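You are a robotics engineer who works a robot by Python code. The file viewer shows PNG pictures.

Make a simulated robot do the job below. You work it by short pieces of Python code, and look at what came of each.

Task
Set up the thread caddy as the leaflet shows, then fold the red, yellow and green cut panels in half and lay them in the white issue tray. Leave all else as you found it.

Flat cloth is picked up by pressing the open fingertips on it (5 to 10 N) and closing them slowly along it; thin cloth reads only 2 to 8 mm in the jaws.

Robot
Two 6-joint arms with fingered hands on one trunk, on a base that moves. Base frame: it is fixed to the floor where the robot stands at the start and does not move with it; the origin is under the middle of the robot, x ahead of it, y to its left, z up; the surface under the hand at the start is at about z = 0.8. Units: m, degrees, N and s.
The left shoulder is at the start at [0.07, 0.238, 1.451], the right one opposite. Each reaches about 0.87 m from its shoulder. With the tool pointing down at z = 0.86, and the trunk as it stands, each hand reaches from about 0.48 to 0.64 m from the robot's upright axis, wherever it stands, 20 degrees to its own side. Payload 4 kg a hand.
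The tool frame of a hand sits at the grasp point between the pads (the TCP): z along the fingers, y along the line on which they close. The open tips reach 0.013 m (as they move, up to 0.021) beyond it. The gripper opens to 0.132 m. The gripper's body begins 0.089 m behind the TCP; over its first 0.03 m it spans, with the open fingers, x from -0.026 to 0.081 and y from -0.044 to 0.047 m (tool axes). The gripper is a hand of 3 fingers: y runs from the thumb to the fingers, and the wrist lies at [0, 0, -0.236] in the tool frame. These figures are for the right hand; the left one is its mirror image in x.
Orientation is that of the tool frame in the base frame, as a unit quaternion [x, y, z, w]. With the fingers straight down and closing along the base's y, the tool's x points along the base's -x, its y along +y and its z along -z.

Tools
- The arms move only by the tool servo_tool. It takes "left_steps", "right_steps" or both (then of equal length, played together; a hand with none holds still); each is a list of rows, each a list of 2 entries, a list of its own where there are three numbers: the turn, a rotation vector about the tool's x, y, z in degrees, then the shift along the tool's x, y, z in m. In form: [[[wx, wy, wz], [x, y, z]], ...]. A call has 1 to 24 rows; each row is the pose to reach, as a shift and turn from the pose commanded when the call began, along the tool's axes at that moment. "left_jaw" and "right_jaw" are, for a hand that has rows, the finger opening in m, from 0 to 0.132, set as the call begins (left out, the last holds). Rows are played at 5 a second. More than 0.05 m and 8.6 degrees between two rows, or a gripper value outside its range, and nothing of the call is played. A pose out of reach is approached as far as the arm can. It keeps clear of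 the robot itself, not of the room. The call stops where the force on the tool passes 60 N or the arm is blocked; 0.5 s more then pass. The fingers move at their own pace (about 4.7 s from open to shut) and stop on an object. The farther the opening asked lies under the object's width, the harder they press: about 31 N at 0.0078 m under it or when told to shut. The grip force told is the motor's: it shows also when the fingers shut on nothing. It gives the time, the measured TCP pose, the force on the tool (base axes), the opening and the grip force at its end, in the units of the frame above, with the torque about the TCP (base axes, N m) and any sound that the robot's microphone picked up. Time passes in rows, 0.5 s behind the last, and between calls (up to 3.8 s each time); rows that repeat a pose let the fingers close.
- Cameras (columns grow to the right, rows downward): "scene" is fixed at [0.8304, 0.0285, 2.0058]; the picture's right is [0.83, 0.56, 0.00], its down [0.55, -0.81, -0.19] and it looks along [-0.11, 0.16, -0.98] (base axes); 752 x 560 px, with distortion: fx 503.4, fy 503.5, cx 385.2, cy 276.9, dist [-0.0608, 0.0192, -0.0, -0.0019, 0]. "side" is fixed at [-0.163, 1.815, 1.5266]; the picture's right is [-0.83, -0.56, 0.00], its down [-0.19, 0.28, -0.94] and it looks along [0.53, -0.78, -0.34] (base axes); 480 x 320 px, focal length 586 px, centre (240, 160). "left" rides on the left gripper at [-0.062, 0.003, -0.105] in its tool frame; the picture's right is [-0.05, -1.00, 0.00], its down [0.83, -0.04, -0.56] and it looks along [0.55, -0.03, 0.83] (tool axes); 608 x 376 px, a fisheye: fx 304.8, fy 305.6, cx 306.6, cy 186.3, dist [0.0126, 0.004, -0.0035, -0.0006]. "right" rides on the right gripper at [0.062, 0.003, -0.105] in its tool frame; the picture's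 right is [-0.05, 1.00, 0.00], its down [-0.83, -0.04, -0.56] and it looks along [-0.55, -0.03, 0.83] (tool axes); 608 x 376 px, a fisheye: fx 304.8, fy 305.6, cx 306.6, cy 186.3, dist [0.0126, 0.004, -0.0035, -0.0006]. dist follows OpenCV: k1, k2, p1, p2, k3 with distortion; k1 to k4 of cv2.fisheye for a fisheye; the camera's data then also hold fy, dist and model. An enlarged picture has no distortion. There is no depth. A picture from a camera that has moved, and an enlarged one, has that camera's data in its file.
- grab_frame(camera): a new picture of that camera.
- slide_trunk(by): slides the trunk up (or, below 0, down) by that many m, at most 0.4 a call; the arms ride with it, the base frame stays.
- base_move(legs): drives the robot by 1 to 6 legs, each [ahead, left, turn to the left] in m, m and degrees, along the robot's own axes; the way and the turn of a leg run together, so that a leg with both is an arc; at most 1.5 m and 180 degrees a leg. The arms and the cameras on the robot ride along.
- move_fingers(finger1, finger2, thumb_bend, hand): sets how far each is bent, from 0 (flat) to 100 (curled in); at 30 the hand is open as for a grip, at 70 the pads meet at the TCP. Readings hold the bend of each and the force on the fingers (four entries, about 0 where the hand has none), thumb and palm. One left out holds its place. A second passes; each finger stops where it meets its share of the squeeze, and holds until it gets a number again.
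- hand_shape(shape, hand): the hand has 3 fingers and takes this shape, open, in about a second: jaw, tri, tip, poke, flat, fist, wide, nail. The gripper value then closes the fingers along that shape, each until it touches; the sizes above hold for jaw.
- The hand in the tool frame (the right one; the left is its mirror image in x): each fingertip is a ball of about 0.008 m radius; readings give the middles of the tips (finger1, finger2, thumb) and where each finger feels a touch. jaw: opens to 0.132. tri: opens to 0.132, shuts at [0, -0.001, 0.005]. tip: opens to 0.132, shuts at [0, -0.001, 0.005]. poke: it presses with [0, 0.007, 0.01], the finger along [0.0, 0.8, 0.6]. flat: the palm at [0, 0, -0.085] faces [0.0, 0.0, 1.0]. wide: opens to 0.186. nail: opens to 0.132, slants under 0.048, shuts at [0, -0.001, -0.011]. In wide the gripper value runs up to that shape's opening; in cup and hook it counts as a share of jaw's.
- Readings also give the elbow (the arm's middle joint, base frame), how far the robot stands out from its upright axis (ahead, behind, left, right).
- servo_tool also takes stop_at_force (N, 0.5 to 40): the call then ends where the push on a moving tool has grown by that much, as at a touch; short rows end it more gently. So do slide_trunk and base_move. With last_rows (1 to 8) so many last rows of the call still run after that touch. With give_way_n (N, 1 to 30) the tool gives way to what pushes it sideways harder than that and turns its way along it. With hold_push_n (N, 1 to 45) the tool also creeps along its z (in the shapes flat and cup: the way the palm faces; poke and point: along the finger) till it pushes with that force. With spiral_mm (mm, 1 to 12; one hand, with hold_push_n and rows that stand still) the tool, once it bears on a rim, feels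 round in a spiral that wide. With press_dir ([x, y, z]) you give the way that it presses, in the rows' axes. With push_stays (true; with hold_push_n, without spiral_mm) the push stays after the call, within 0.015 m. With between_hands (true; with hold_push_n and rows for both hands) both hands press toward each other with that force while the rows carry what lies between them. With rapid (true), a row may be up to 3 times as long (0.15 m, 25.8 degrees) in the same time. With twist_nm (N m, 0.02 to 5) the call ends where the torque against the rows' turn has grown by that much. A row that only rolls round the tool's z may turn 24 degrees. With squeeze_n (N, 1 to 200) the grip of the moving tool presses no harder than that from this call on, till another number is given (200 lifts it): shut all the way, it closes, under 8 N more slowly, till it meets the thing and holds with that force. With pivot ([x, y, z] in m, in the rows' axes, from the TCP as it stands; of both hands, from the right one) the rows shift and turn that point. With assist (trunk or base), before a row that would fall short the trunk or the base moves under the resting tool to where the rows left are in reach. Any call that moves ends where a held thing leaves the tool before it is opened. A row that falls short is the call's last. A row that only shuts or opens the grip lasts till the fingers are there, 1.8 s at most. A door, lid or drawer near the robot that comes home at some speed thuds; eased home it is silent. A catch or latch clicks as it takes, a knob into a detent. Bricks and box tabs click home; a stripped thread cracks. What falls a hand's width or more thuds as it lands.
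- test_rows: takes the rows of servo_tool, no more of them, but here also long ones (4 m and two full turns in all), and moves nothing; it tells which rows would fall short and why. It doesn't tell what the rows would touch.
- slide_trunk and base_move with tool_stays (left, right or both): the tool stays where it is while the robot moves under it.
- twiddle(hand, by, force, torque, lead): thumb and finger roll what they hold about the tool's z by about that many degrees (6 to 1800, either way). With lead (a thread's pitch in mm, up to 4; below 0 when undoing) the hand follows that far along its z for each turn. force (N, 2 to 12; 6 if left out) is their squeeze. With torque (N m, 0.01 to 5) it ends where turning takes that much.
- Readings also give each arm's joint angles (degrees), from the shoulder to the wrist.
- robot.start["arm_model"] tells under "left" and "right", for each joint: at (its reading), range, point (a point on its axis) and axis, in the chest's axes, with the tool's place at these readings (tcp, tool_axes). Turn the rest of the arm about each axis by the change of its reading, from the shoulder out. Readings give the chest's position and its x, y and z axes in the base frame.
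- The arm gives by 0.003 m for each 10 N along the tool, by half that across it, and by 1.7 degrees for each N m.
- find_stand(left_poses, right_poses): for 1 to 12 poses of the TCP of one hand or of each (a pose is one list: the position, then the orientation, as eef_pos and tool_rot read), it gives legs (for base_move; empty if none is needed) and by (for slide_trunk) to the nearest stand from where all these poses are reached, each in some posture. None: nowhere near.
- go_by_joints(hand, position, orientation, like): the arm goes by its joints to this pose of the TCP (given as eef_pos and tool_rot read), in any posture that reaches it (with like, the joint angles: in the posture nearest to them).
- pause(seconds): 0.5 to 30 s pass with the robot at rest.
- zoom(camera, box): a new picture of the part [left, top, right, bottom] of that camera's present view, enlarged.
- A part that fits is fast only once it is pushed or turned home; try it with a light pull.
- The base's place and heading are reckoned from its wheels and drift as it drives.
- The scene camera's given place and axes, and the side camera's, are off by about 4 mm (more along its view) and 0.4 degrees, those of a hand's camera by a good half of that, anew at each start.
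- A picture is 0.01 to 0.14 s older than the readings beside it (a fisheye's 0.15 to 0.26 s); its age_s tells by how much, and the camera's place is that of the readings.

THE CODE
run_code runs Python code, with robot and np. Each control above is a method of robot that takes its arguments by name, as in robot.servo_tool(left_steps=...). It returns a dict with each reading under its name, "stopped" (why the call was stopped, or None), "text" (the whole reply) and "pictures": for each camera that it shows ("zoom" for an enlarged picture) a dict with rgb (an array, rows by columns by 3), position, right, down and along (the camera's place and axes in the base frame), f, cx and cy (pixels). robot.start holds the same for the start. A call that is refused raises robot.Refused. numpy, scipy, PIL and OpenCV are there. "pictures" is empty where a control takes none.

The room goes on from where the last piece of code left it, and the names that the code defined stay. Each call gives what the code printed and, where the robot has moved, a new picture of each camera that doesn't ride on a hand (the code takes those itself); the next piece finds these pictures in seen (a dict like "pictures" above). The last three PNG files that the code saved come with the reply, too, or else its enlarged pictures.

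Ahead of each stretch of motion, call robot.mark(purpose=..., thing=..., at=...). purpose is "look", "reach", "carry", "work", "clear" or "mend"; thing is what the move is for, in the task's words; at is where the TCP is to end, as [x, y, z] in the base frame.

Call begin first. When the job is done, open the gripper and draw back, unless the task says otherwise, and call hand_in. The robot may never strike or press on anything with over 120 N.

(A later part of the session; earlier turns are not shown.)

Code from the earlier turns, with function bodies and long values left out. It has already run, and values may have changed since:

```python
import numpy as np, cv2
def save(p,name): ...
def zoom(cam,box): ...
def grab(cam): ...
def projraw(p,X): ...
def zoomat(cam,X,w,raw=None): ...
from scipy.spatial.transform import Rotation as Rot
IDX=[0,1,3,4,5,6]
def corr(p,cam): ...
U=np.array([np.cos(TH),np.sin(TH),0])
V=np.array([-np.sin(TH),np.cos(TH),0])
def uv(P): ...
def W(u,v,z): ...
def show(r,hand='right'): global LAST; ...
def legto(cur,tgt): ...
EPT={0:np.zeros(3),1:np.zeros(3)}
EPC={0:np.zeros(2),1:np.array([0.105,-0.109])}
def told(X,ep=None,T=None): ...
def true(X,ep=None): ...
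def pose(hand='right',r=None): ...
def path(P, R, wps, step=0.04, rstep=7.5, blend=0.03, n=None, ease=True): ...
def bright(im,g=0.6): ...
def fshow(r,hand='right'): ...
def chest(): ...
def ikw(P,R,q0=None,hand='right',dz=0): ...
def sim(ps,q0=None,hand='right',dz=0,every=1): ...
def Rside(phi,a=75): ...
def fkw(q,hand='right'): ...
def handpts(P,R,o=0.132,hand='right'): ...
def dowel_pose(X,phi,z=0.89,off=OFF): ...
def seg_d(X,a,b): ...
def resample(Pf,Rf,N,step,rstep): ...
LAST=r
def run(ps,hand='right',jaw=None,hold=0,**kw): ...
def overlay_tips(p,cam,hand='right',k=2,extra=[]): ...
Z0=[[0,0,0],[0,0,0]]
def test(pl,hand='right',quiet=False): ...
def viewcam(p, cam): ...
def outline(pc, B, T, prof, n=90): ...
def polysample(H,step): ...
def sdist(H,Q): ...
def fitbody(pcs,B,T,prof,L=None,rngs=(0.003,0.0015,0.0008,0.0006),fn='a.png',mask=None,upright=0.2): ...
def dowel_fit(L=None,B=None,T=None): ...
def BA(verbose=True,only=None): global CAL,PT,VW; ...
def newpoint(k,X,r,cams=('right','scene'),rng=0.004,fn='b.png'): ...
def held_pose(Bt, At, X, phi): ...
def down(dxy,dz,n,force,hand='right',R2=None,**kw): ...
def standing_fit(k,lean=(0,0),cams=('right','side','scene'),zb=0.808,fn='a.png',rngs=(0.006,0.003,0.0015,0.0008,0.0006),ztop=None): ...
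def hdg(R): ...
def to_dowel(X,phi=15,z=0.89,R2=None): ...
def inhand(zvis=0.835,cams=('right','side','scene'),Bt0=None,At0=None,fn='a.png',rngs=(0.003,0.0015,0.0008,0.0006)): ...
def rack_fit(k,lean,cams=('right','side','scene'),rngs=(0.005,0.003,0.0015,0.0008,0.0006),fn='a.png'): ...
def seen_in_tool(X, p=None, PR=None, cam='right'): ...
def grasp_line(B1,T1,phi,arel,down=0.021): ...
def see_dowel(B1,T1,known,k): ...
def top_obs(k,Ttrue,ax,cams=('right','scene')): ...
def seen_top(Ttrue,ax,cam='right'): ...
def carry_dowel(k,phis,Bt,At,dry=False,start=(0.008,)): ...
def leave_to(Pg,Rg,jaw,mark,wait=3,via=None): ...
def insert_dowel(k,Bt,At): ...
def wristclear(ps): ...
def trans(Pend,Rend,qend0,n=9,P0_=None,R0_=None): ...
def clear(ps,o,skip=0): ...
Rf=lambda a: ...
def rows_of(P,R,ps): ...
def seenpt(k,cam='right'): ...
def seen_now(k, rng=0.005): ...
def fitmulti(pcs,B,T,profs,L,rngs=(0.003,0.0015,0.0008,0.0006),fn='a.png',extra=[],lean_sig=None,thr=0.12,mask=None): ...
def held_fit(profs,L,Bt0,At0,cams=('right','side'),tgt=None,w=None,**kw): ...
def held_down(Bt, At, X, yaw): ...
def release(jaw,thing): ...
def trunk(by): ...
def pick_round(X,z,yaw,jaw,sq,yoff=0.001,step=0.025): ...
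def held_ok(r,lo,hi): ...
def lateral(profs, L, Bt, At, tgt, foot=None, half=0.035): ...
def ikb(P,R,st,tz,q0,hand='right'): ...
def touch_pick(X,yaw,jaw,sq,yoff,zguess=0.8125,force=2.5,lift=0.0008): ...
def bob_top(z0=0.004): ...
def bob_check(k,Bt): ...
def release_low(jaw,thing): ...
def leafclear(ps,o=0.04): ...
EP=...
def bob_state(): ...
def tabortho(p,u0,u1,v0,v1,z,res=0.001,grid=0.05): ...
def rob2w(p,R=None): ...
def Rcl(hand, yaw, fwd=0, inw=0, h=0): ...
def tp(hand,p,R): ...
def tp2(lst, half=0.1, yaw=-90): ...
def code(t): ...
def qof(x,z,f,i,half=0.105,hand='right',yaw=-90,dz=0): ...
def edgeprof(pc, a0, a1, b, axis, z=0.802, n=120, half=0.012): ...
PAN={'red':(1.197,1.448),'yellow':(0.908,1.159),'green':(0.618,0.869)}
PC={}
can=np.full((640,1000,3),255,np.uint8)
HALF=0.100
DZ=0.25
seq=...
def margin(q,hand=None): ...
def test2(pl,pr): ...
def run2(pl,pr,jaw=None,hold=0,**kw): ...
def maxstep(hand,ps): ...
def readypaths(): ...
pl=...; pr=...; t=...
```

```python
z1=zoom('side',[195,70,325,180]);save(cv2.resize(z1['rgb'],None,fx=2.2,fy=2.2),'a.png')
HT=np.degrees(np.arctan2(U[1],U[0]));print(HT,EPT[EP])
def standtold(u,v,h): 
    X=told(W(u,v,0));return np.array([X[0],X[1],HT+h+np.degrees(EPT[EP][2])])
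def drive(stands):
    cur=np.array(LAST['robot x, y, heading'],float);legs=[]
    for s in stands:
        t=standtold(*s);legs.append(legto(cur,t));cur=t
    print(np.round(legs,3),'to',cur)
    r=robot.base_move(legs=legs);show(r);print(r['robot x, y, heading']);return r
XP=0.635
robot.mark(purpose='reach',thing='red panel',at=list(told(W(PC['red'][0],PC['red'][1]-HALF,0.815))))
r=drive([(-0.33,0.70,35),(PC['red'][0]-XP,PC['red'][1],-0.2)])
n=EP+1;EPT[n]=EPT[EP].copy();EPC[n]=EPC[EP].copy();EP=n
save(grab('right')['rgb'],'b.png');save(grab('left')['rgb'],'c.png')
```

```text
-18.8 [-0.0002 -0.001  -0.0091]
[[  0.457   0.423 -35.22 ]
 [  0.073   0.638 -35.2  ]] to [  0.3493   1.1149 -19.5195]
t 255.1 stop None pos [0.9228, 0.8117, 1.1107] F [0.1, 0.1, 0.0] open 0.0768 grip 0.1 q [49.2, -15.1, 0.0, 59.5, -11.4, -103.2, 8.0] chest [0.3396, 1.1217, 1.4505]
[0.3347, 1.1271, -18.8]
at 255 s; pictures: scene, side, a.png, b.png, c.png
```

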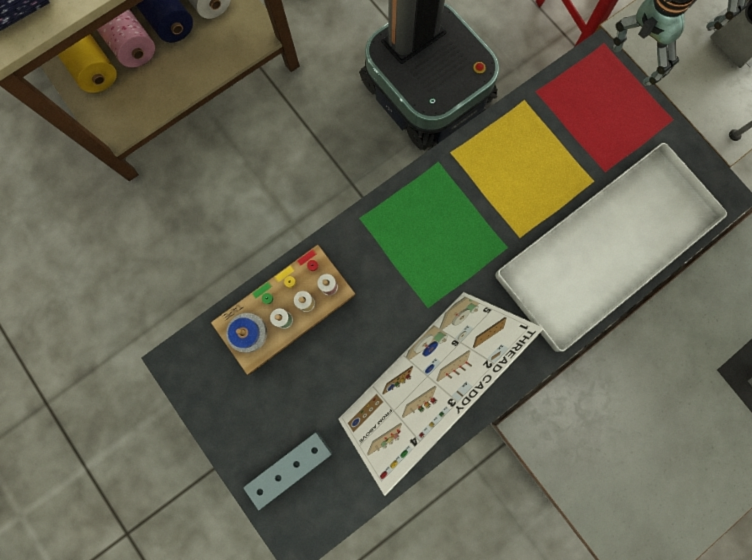

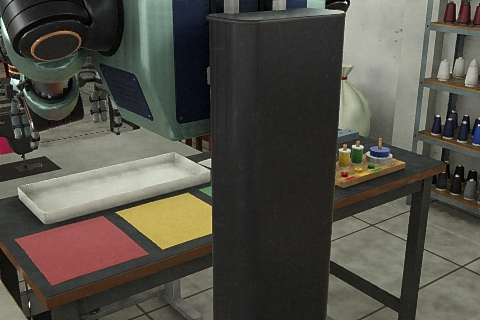

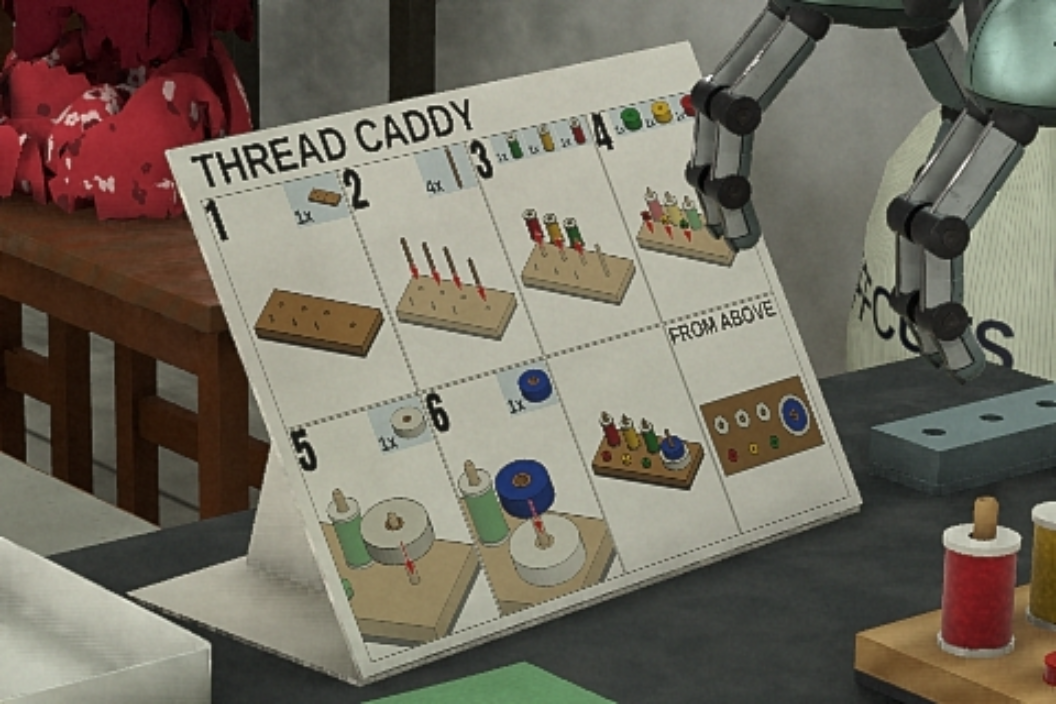

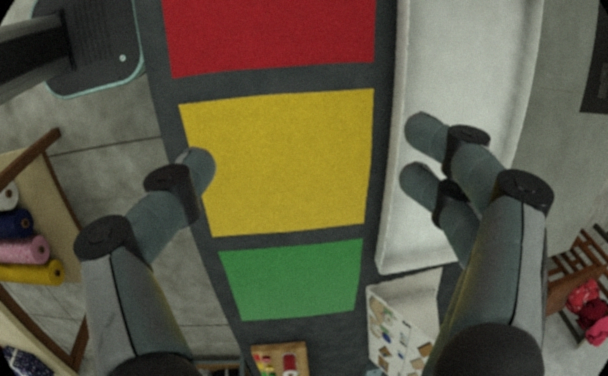

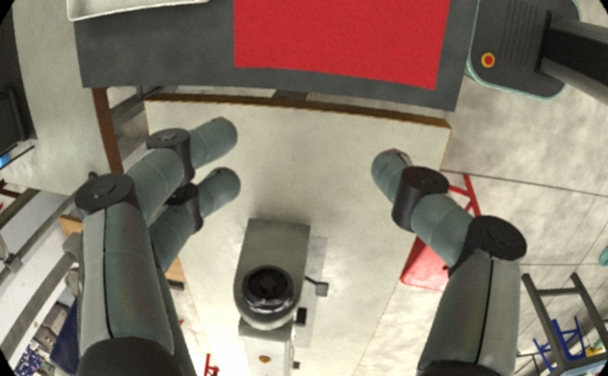

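```python
# reference outlines (true frame) from the scene camera
OUT={}
for k,(v0,v1) in PAN.items():
    pc=corr(zoomat('scene',W(0.183,(v0+v1)/2,0.8),230),'scene')
    OUT[k]=[('v',)+edgeprof(pc,v0+.015,v1-.015,0.044,'v',n=23),('v',)+edgeprof(pc,v0+.015,v1-.015,0.324,'v',n=23),('u',)+edgeprof(pc,.06,.31,v0,'u',n=23),('u',)+edgeprof(pc,.06,.31,v1,'u',n=23)]
    print(k,[round(float(np.nanstd(x[2])*1000),2) for x in OUT[k]])
print(uv(true(pose('right')[0])),uv(true(pose('left')[0])))
```

```text
red [0.88, 1.12, 1.26, 1.06]
yellow [0.89, 1.12, 1.28, 1.11]
green [0.92, 1.12, 1.33, 1.14]
[0.1923 1.2244] [0.1907 1.4258]
at 255 s; pictures: 1147_zoom.png, 1149_zoom.png, 1151_zoom.png
```

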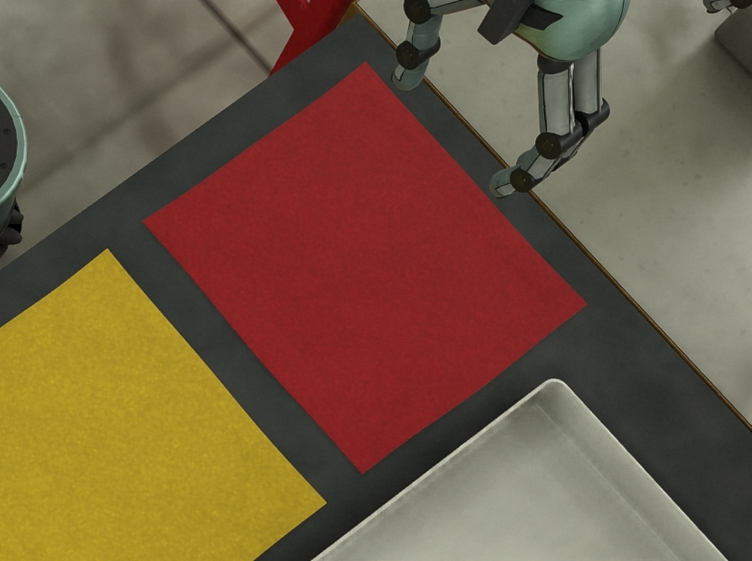

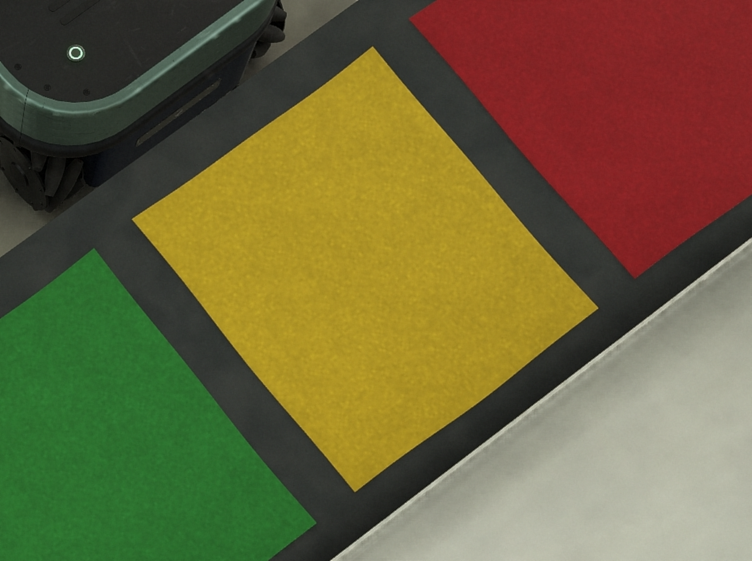

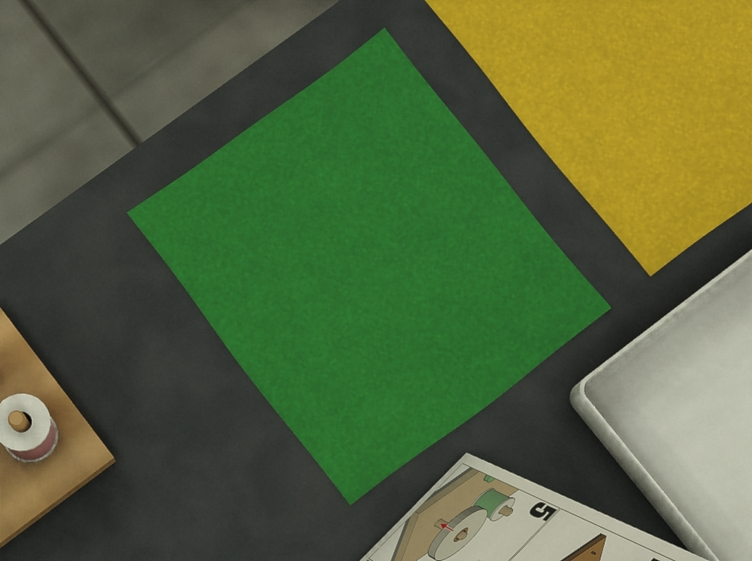

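```python
from scipy.optimize import least_squares
def outline_obs(raw,cam,keys,half=0.018):
    # seen edge points, in the told frame, with their true reference lines
    pc=viewcam(raw,cam);img=pc['rgb'].astype(np.float32);obs=[]
    for k in keys:
        for ie,(axis,As,Bs) in enumerate(OUT[k]):
            sg=1 if ie in(0,2) else -1
            for a,b in zip(As,Bs):
                bs=b+sg*np.linspace(-half,half,145)
                X=W(0,0,0.802)+(a*U+bs[:,None]*V if axis=='u' else bs[:,None]*U+a*V)
                m=projraw(pc,X).astype(np.float32)
                if m[:,0].min()<1 or m[:,1].min()<1 or m[:,0].max()>img.shape[1]-2 or m[:,1].max()>img.shape[0]-2: continue
                if np.linalg.norm(m[0]-m[-1])<half*2/0.0022: continue
                row=cv2.remap(img,m[None,:,0],m[None,:,1],cv2.INTER_LINEAR)[0];s=row.max(1)-row.min(1)
                lo,hi=s[:14].mean(),s[-14:].mean()
                if hi-lo<35 or lo>25: continue
                t=np.clip((s-lo)/(hi-lo),0,1);j=np.argmax(t>0.5);
                if j<18 or j>127: continue
                w=t[j-16:j+16];jj=j+15-(w.sum()-0.5);bb=b+sg*(-half+jj*2*half/144)
                obs.append((told(W(a,bb,0.802) if axis=='u' else W(bb,a,0.802)),1 if axis=='u' else 0,b,k,ie))
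    return obs
def register(keys,cams=('right','left'),apply=True,half=0.018):
    raws={c:grab(c) for c in cams}
    for it in range(2):
        O={c:outline_obs(raws[c],c,keys,half) for c in cams};allo=sum(O.values(),[]);T0=EPT[EP].copy()
        def res(x,oo=allo):
            EPT[EP]=T0+x;r=np.array([uv(true(o[0]))[o[1]]-o[2] for o in oo]);EPT[EP]=T0;return r*1000
        s=least_squares(res,np.zeros(3),loss='soft_l1',f_scale=1.0,x_scale=0.001,diff_step=None)
        if apply: EPT[EP]=T0+s.x
        else: break
    for c in cams:
        r=res(s.x,O[c]);g={}
        for o,e in zip(O[c],r): g.setdefault((o[3],'near far right left'.split()[o[4]]),[]).append(e)
        print(c,{k:(len(v),round(float(np.median(v)),1)) for k,v in g.items()})
    EPT[EP]=T0+s.x if apply else T0
    print('EPT',EPT[EP],'hands',uv(true(pose('left')[0])),uv(true(pose('right')[0])),'base',uv(true(np.r_[LAST['robot x, y, heading'][:2],0])),LAST['robot x, y, heading'][2]-np.degrees(EPT[EP][2])-HT)
    return raws
raws=register(['red','yellow','green'])
for c in raws:
    pc=viewcam(raws[c],c);im=pc['rgb'].copy()
    for k in OUT:
        for axis,As,Bs in OUT[k]:
            for a,b in zip(As,Bs):
                u,v=projraw(pc,W(a,b,0.802) if axis=='u' else W(b,a,0.802));cv2.circle(im,(int(round(u)),int(round(v))),1,(0,255,255),-1)
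    save(im,c+'.png')
```

```text
right {('red', 'near'): (9, -1.0), ('red', 'far'): (7, -1.3), ('red', 'right'): (23, 0.1), ('yellow', 'near'): (16, -0.2), ('yellow', 'far'): (23, -0.4), ('yellow', 'left'): (23, -0.2), ('green', 'near'): (9, 0.3), ('green', 'far'): (9, 0.5)}
left {('red', 'near'): (11, 1.5), ('red', 'far'): (8, 2.1), ('red', 'left'): (23, 0.1)}
EPT [-0.0063  0.0138 -0.0142] hands [0.1946 1.4163] [0.1972 1.2148] base [-0.4627  1.3145] 0.8120693088317985
at 255 s; pictures: right.png, left.png
```

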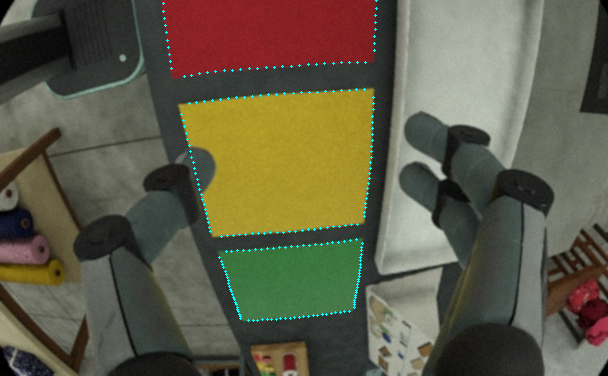

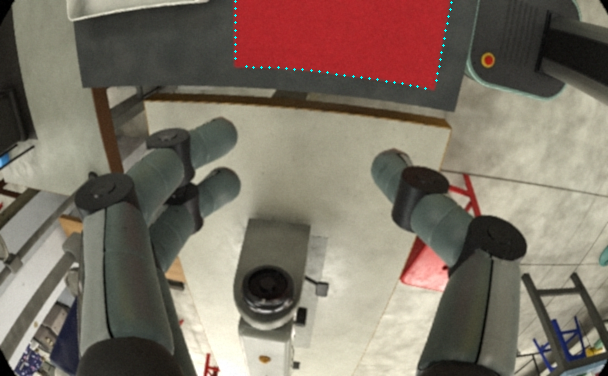

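```python
def cpose(hand,u,v,z,f=0,i=0,half=None):
    half=HALF if half is None else half;s=1 if hand=='left' else -1
    return told(W(u,v+s*half,z)),Rcl(hand,-90,f,i,HT+np.degrees(EPT[EP][2]))
robot.mark(purpose='reach',thing='red panel',at=list(cpose('right',*PC['red'],0.815)[0]))
r=trunk(-0.255)
raws=register(['red','yellow'],half=0.012)
for h in('left','right'):
    P_,R_=cpose(h,*PC['red'],0.815,0.8);q,e,m=ikw(P_,R_,None,h);print(h,np.round(q[IDX]),e,margin(q));fshow(r,h)
save(np.vstack([raws['left']['rgb'],raws['right']['rgb']]),'a.png')
```

```text
t 258.8 stop None pos [0.923, 0.8131, 0.8568] F [0.1, 0.0, 0.0] open 0.0768 grip 0.0 q [49.3, -15.1, 0.0, 59.4, -11.4, -103.2, 8.0] chest [0.3393, 1.1237, 1.1958]
right {('red', 'near'): (10, -0.4), ('red', 'far'): (8, -0.6), ('red', 'right'): (20, 0.1), ('yellow', 'near'): (2, 8.4), ('yellow', 'far'): (19, -0.0), ('yellow', 'left'): (14, 0.0)}
left {('red', 'near'): (12, 0.2), ('red', 'far'): (9, 0.7), ('red', 'left'): (14, -0.2)}
EPT [-0.0036  0.0135 -0.0116] hands [0.1948 1.4155] [0.1971 1.2144] base [-0.4622  1.3145] 0.664975835476767
left [ 52. -14.  47.  -9. -99.   9.] 3.314988667342871e-06 4.74543092226906
[54.0, 54.0, 53.0] [0.0, 0.1, 0.0, 0.0, 0.1, 0.0] [[-0.0119, 0.0352, 0.0054], [0.0118, 0.035, 0.0051], [-0.0003, -0.0357, 0.0041]] None [0.03, 0.07, 0.01]
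right [ 51. -14.  48.  -9. -99.  10.] 2.940710453053303e-06 4.334174905263067
[46.0, 46.0, 48.0] [0.1, 0.1, 0.0, 0.0, 0.1, 0.0] [[0.0126, 0.0471, 0.0054], [-0.0125, 0.0468, 0.0046], [-0.0006, -0.0477, 0.004]] None [0.0, 0.02, 0.0]
at 259 s; pictures: scene, side, a.png
```

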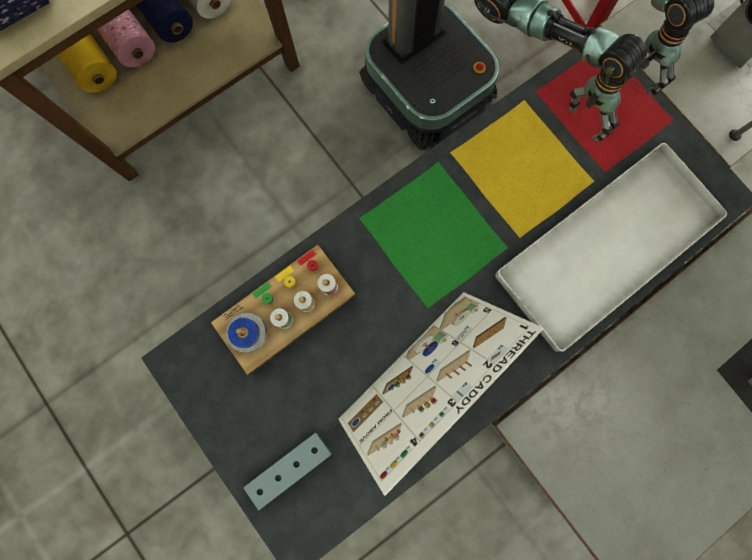

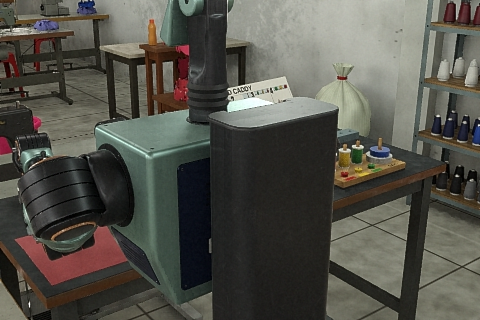

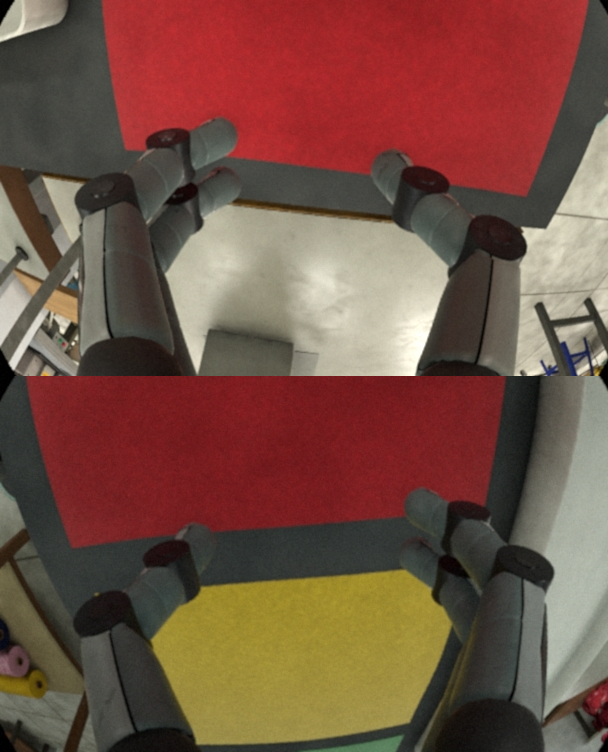

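```python
def paths2(wps,v,step=0.03,rstep=6,n=None,blend=0.03,ease=True):
    # wps: (u,z,fwd[,inw]) in the table frame
    out={}
    for h in('left','right'):
        out[h]=path(*pose(h),[cpose(h,w[0],v,*w[1:]) for w in wps],step,rstep,blend,n,ease);n=len(out[h])
    return out['left'],out['right']
def both(r):
    for h in('left','right'): print(h,np.round(uv(true(pose(h)[0])),4),end=' ');fshow(r,h)
def handpics(fn='a.png'):
    a,b=grab('left'),grab('right');save(np.vstack([a['rgb'],b['rgb']]),fn);return a,b
u0,v0=PC['red']
pl,pr=paths2([(u0,0.8195,0.8)],v0,n=5);t=test2(pl,pr);print(t)
if 'every row' in t:
    r=run2(pl,pr,jaw=(None,0.055));both(r)
    r=robot.servo_tool(left_steps=[Z0]*6,right_steps=[Z0]*6,hold_push_n=7);show(r,'left');show(r);both(r)
    handpics()
    z1=zoomat('scene',W(u0,v0,0.82),190);save(z1['rgb'],'b.png')
```

```text
every row is in reach
t 261.0 stop None pos [0.9798, 1.0119, 0.8202] F [0.3, 0.3, 0.1] open 0.0543 grip 0.1 q [50.8, -14.5, 0.0, 50.3, -9.2, -100.8, 8.8] chest [0.3395, 1.1236, 1.1958]
t 261.0 stop None pos [0.9139, 0.8227, 0.8183] F [0.2, 0.1, -0.1] open 0.0551 grip 0.1 q [50.5, -14.7, 0.0, 50.5, -9.7, -100.8, 10.0] chest [0.3395, 1.1236, 1.1958]
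left [0.1845 1.4208] [54.0, 54.0, 53.0] [0.0, 0.0, 0.1, 0.0, 0.0, 0.0] [[-0.0119, 0.0352, 0.0054], [0.0118, 0.035, 0.0051], [-0.0003, -0.0357, 0.0041]] None [-0.06, 0.07, 0.0]
right [0.1854 1.2205] [53.0, 53.0, 53.0] [0.0, 0.0, 0.0, 0.1, 0.0, 0.1] [[0.0122, 0.0349, 0.0049], [-0.0123, 0.0358, 0.0058], [-0.0003, -0.0372, 0.0043]] None [-0.01, 0.04, 0.0]
t 262.5 stop None pos [0.9802, 1.0115, 0.8145] F [0.1, 0.2, 6.5] open 0.0551 grip 0.0 q [51.3, -14.3, 0.0, 48.2, -9.0, -99.2, 9.0] chest [0.3376, 1.1244, 1.1959]
   > left_mean force: [0.28, 0.05, 4.01]
   > right_mean force: [0.15, -0.05, 4.76]
t 262.5 stop None pos [0.9139, 0.8226, 0.8145] F [0.0, 0.0, 7.9] open 0.0543 grip 0.1 q [51.0, -14.5, 0.0, 48.7, -9.4, -99.7, 10.2] chest [0.3376, 1.1244, 1.1959]
   > left_mean force: [0.28, 0.05, 4.01]
   > right_mean force: [0.15, -0.05, 4.76]
left [0.185  1.4206] [54.0, 54.0, 53.0] [0.0, 0.1, 0.0, 0.0, 3.5, 0.0] [[-0.0119, 0.0352, 0.0054], [0.0118, 0.035, 0.0051], [0.0002, -0.0376, 0.0039]] [None, None, [0.0008, -0.0412, 0.0143]] [0.03, 0.11, -0.03]
right [0.1854 1.2204] [53.0, 53.0, 54.0] [0.1, 0.0, 0.0, 0.0, 0.0, 0.0] [[0.0122, 0.0349, 0.0049], [-0.0126, 0.036, 0.006], [-0.0004, -0.0364, 0.0036]] None [0.08, 0.22, 0.0]
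at 263 s; pictures: scene, side, a.png, b.png
```

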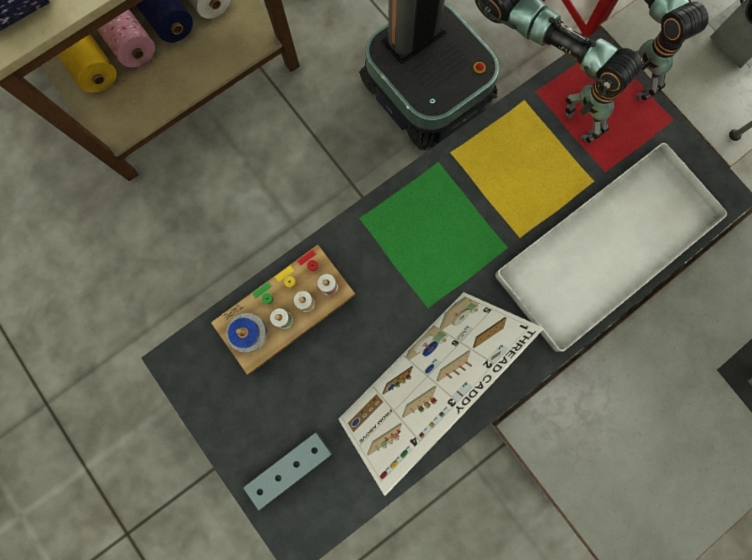

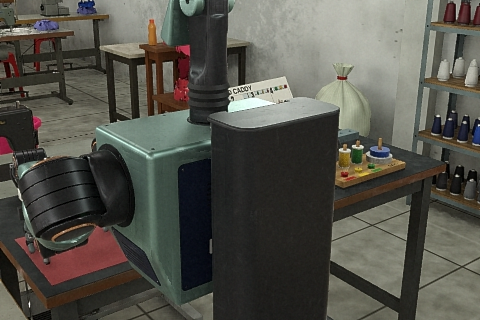

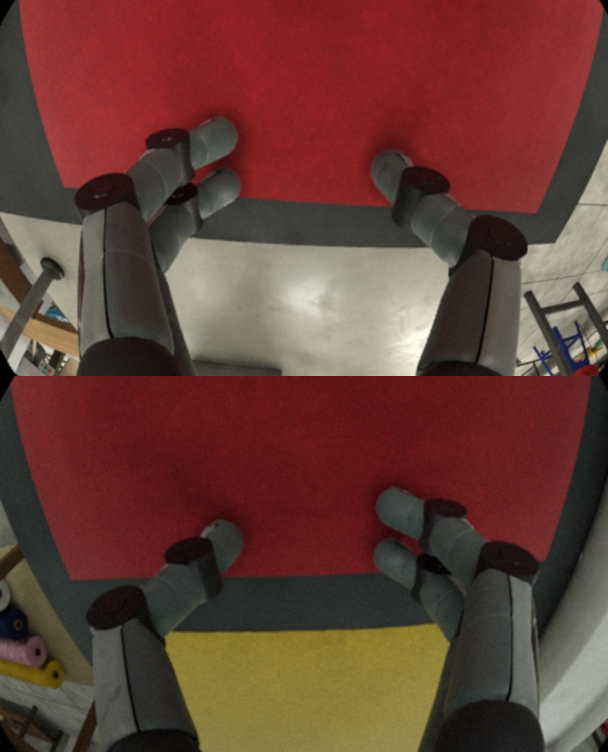

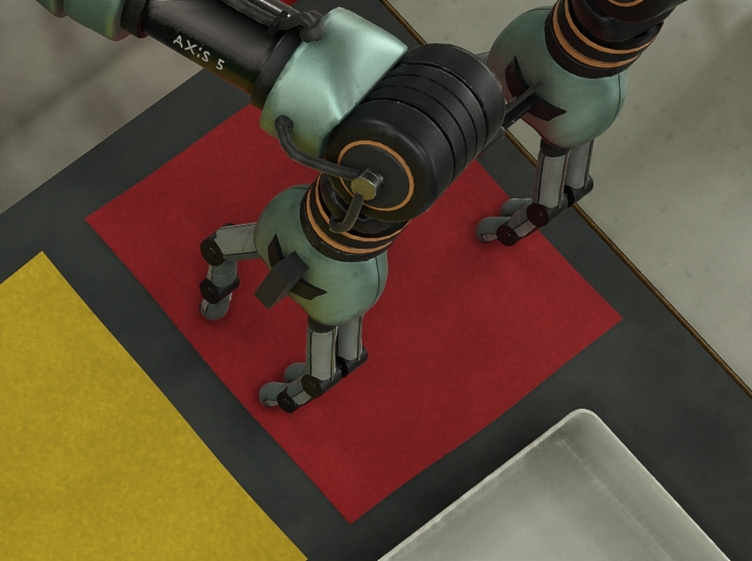

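```python
robot.mark(purpose='work',thing='red panel',at=list(pose()[0]))
r=robot.servo_tool(left_steps=[Z0]*10,right_steps=[[[0.6,0,0],[0,0,0]]]*10,left_jaw=0,right_jaw=0,hold_push_n=7,squeeze_n=15);show(r,'left');show(r);both(r)
handpics()
z1=zoomat('scene',W(u0,v0,0.82),190);save(z1['rgb'],'b.png')
```

```text
t 265.0 stop None pos [0.9797, 1.012, 0.8138] F [-0.9, 0.3, 2.4] open 0.0289 grip 14.8 q [50.8, -14.3, 0.0, 49.0, -9.1, -99.6, 8.9] chest [0.3384, 1.1239, 1.1957]
   > left_mean force: [0.53, -0.52, 7.26]
   > right_mean force: [2.26, -0.31, 5.54]
t 265.0 stop None pos [0.9141, 0.8223, 0.8112] F [1.6, -0.5, 2.3] open 0.0171 grip 15.3 q [51.0, -14.3, 0.0, 48.3, -9.0, -99.4, 10.2] chest [0.3384, 1.1239, 1.1957]
   > left_mean force: [0.53, -0.52, 7.26]
   > right_mean force: [2.26, -0.31, 5.54]
left [0.1843 1.4209] [69.0, 66.0, 58.0] [0.0, 0.0, 0.1, 0.1, 2.0, 0.1] [[-0.0128, 0.0107, 0.0044], [0.012, 0.0164, 0.0034], [-0.0006, -0.0275, 0.0034]] [None, None, [0.0014, -0.0299, 0.0128]] [0.04, 0.12, 0.01]
right [0.1857 1.2201] [75.0, 69.0, 65.0] [0.1, 0.0, 0.0, 0.1, 0.0, 0.1] [[0.0129, -0.0014, 0.0005], [-0.0117, 0.012, 0.0022], [0.0003, -0.0108, -0.0008]] None [-0.03, 0.02, 0.03]
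at 266 s; pictures: scene, side, a.png, b.png
```

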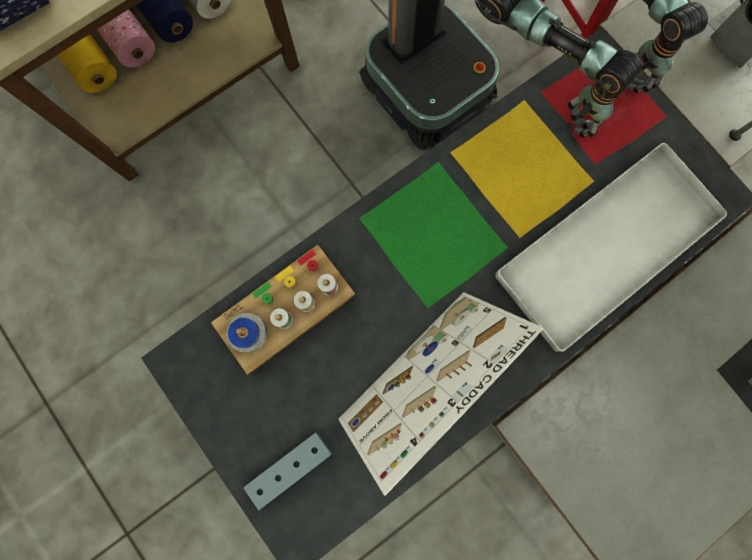

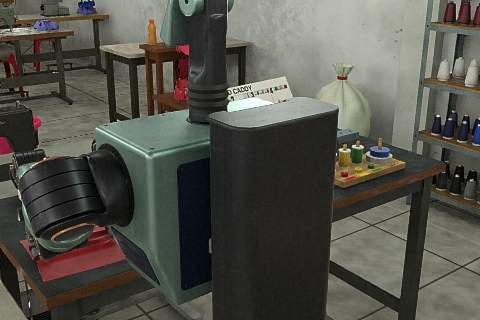

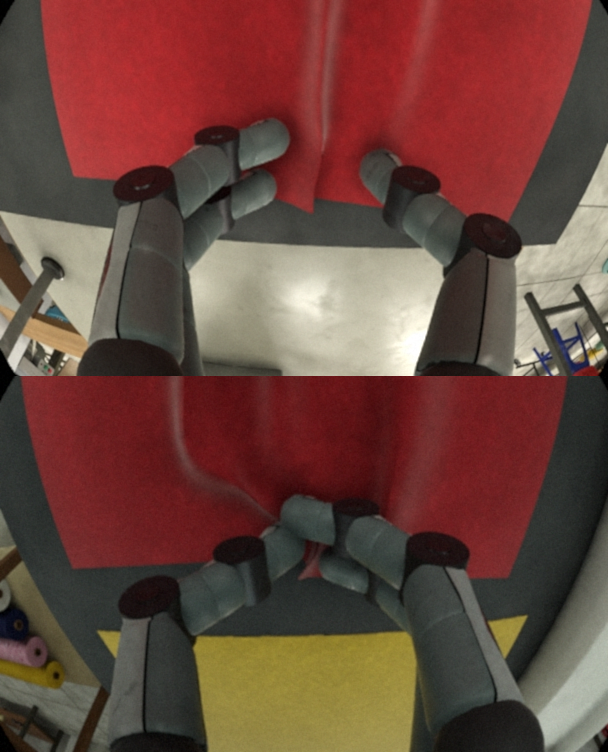

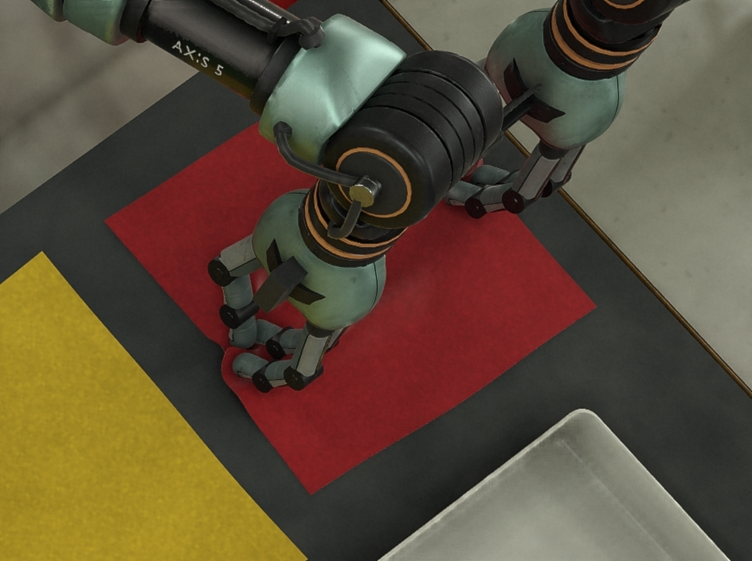

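```python
a=zoom('left',[200,90,420,240]);b=zoom('right',[200,90,420,240]);save(np.vstack([a['rgb'],b['rgb']]),'a.png')
z1=zoom('side',[0,190,140,290]);save(cv2.resize(z1['rgb'],None,fx=2,fy=2),'b.png')
print(r['text'])
```

```text
clock: 265.0
left_eef_pos: [0.9797, 1.012, 0.8138]
left_tool_rot: [0.816, 0.578, 0.002, 0.008]
left_wrist_force: [-0.9, 0.3, 2.4]
left_mean force: [0.53, -0.52, 7.26]
left_wrist_torque: [0.04, 0.12, 0.01]
left_opening: 0.0289
left_gripper_force: 14.8
left_shape: jaw
left_bend: [69.0, 66.0, 58.0]
left_finger forces: [0.0, 0.0, 0.1, 0.1, 2.0, 0.1]
left_fingertips: [[-0.0128, 0.0107, 0.0044], [0.012, 0.0164, 0.0034], [-0.0006, -0.0275, 0.0034]]
left_touch: [-, -, [0.0014, -0.0299, 0.0128]]
left_joint angles: [50.8, -14.3, 0.0, 49.0, -9.1, -99.6, 8.9]
left_elbow: [0.698, 1.169, 1.023]
right_eef_pos: [0.9141, 0.8223, 0.8112]
right_tool_rot: [0.816, 0.578, 0.003, 0.002]
right_wrist_force: [1.6, -0.5, 2.3]
right_mean force: [2.26, -0.31, 5.54]
right_wrist_torque: [-0.03, 0.02, 0.03]
right_opening: 0.0171
right_gripper_force: 15.3
right_shape: jaw
right_bend: [75.0, 69.0, 65.0]
right_finger forces: [0.1, 0.0, 0.0, 0.1, 0.0, 0.1]
right_fingertips: [[0.0129, -0.0014, 0.0005], [-0.0117, 0.012, 0.0022], [0.0003, -0.0108, -0.0008]]
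right_joint angles: [51.0, -14.3, 0.0, 48.3, -9.0, -99.4, 10.2]
right_elbow: [0.597, 0.869, 1.024]
left joints allow a turn about the tool's z of: [180.0, -160.0]
right joints allow a turn about the tool's z of: [160.0, -180.0]
trunk travel left (down, up): [-0.641, 0.299]
robot x, y, heading: [0.3347, 1.1272, -18.8]
stands out: [0.7, 0.26, 0.3, 0.3]
chest position: [0.3384, 1.1239, 1.1957]
chest axes: [[0.9468, -0.3218, -0.0026], [0.3218, 0.9468, 0.0001], [0.0025, -0.0009, 1.0]]
at 266 s; pictures: a.png, b.png
```

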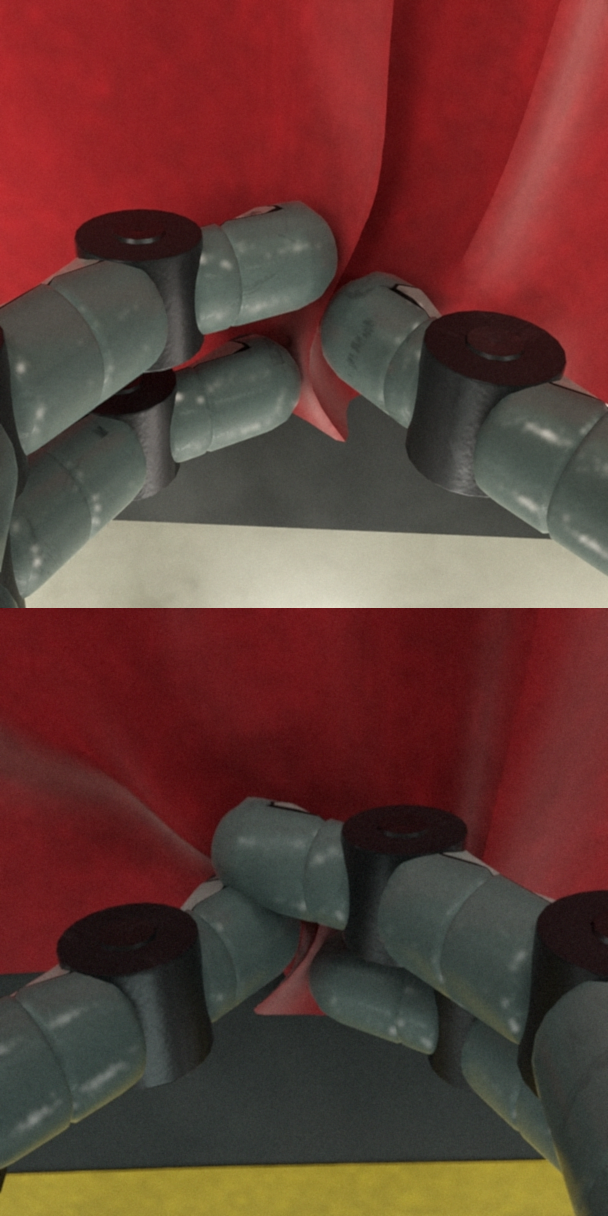

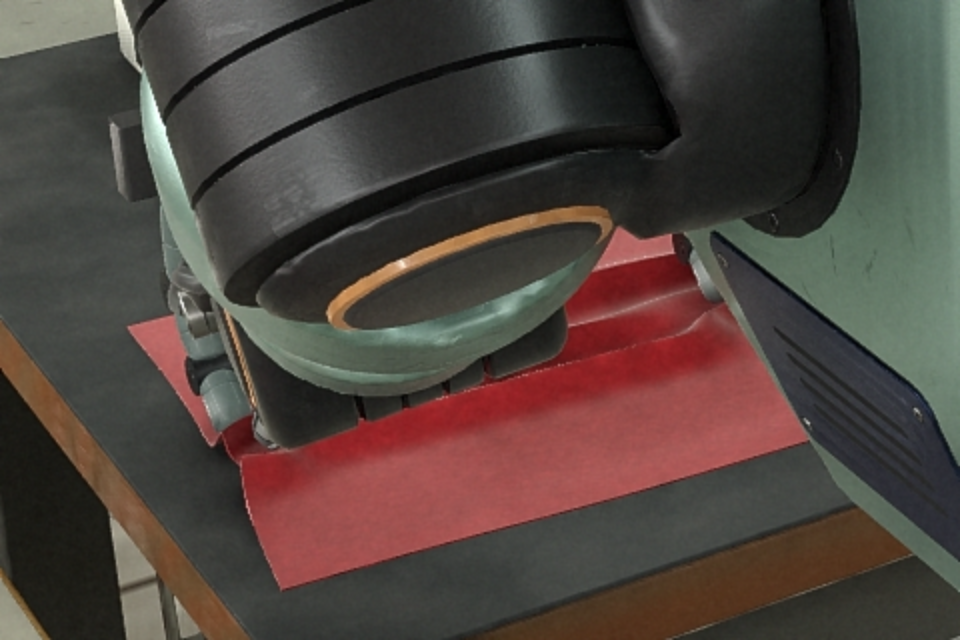

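```python
robot.mark(purpose='work',thing='red panel',at=list(cpose('right',0.30,v0,0.985)[0]))
pl,pr=paths2([(u0,0.83,1),(u0+0.003,0.862,6)],v0,n=5);t=test2(pl,pr);print(t)
if 'every row' in t:
    r=run2(pl,pr);both(r)
    handpics()
    z1=zoomat('scene',W(u0,v0,0.82),190);save(z1['rgb'],'b.png')
    z1=zoom('side',[0,180,140,280]);save(cv2.resize(z1['rgb'],None,fx=2,fy=2),'c.png')
```

```text
every row is in reach
t 267.1 stop None pos [0.9844, 1.0099, 0.8596] F [0.1, -0.1, -0.1] open 0.0023 grip 15.0 q [48.8, -16.1, 0.0, 60.8, -12.4, -104.3, 7.4] chest [0.3396, 1.1236, 1.1958]
t 267.1 stop None pos [0.9172, 0.8223, 0.8594] F [0.3, 0.1, -0.5] open 0.0023 grip 15.2 q [48.4, -16.2, 0.0, 61.3, -12.4, -105.0, 8.5] chest [0.3396, 1.1236, 1.1958]
left [0.1895 1.4204] [73.0, 74.0, 66.0] [0.0, 0.0, 0.0, 0.0, 0.1, 0.0] [[-0.0119, -0.0001, 0.0045], [0.0124, 0.0001, 0.0032], [-0.0002, -0.0113, 0.0015]] None [0.0, 0.02, 0.0]
right [0.1886 1.2212] [75.0, 72.0, 68.0] [0.1, 0.0, 0.0, 0.1, 0.0, 0.1] [[0.012, -0.0053, 0.0035], [-0.0117, 0.005, 0.0036], [-0.0002, -0.0073, 0.0003]] None [0.0, 0.04, -0.01]
at 267 s; pictures: scene, side, a.png, b.png, c.png
```

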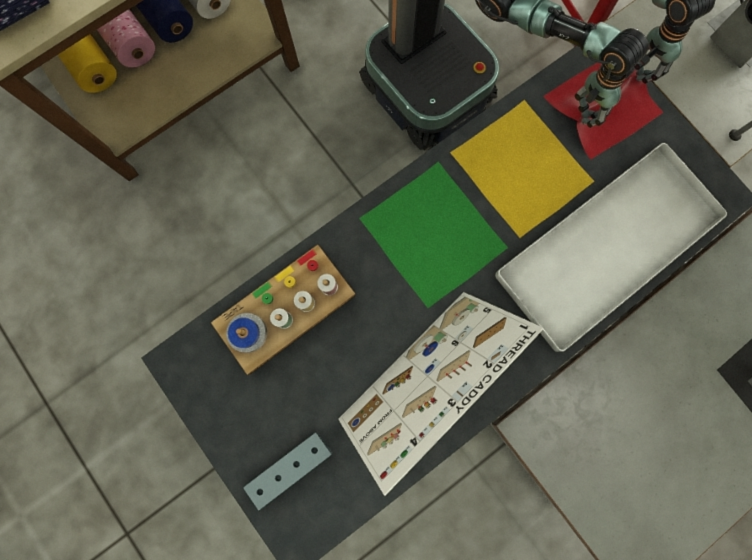

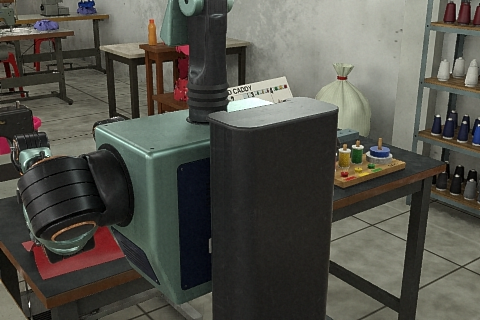

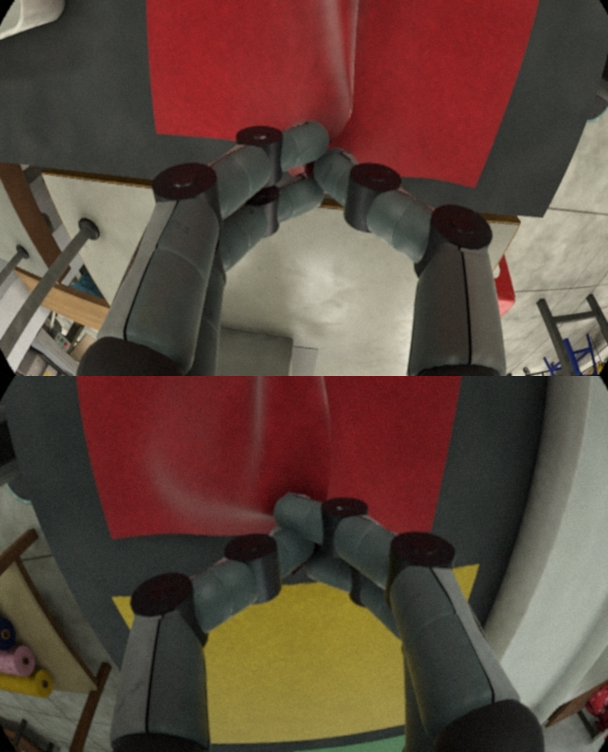

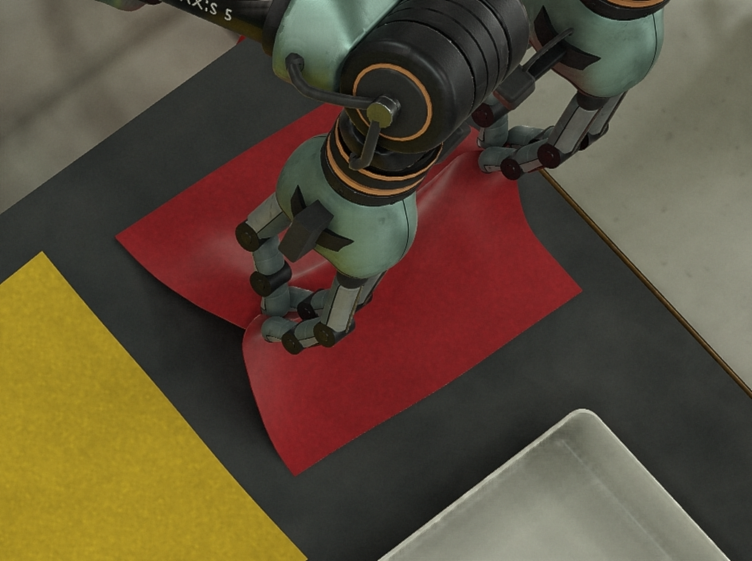

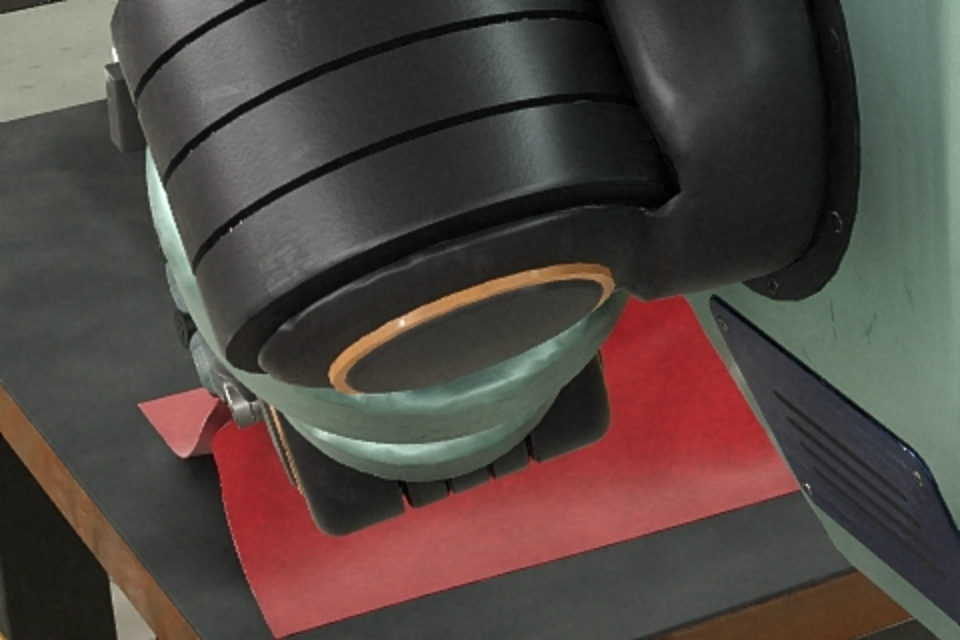

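```python
pl,pr=paths2([(u0+0.04,0.93,18),(u0+0.10,1.003,32)],v0,step=0.018,rstep=4);t=test2(pl,pr);print(len(pl),t)
if 'every row' in t:
    r=run2(pl,pr);both(r)
    handpics()
    z1=zoomat('scene',W(u0+0.1,v0,0.93),200);save(z1['rgb'],'b.png')
    z1=zoom('side',[0,120,180,270]);save(cv2.resize(z1['rgb'],None,fx=2,fy=2),'c.png')
```

```text
11 every row is in reach
t 270.1 stop None pos [1.0749, 0.9778, 1.003] F [-0.3, 0.2, -0.1] open 0.0004 grip 15.1 q [56.9, -16.9, 0.0, 66.5, -14.9, -92.0, 5.9] chest [0.3397, 1.1236, 1.1958]
t 270.1 stop None pos [1.0075, 0.7891, 1.0044] F [-0.3, 0.9, 0.0] open 0.0011 grip 15.1 q [56.1, -17.2, 0.0, 68.2, -16.2, -92.5, 6.8] chest [0.3397, 1.1236, 1.1958]
left [0.2855 1.4203] [73.0, 74.0, 67.0] [0.1, 0.0, 0.0, 0.0, 0.0, 0.1] [[-0.0119, -0.0001, 0.0045], [0.0129, -0.0011, 0.0034], [-0.0003, -0.0113, 0.0035]] None [-0.04, -0.03, -0.01]
right [0.2848 1.22  ] [75.0, 72.0, 69.0] [0.0, 0.0, 0.1, 0.1, 0.0, 0.0] [[0.012, -0.0053, 0.0035], [-0.0117, 0.005, 0.0036], [-0.0004, -0.0065, 0.0006]] None [0.01, 0.03, -0.01]
at 272 s; pictures: scene, side, a.png, b.png, c.png
```

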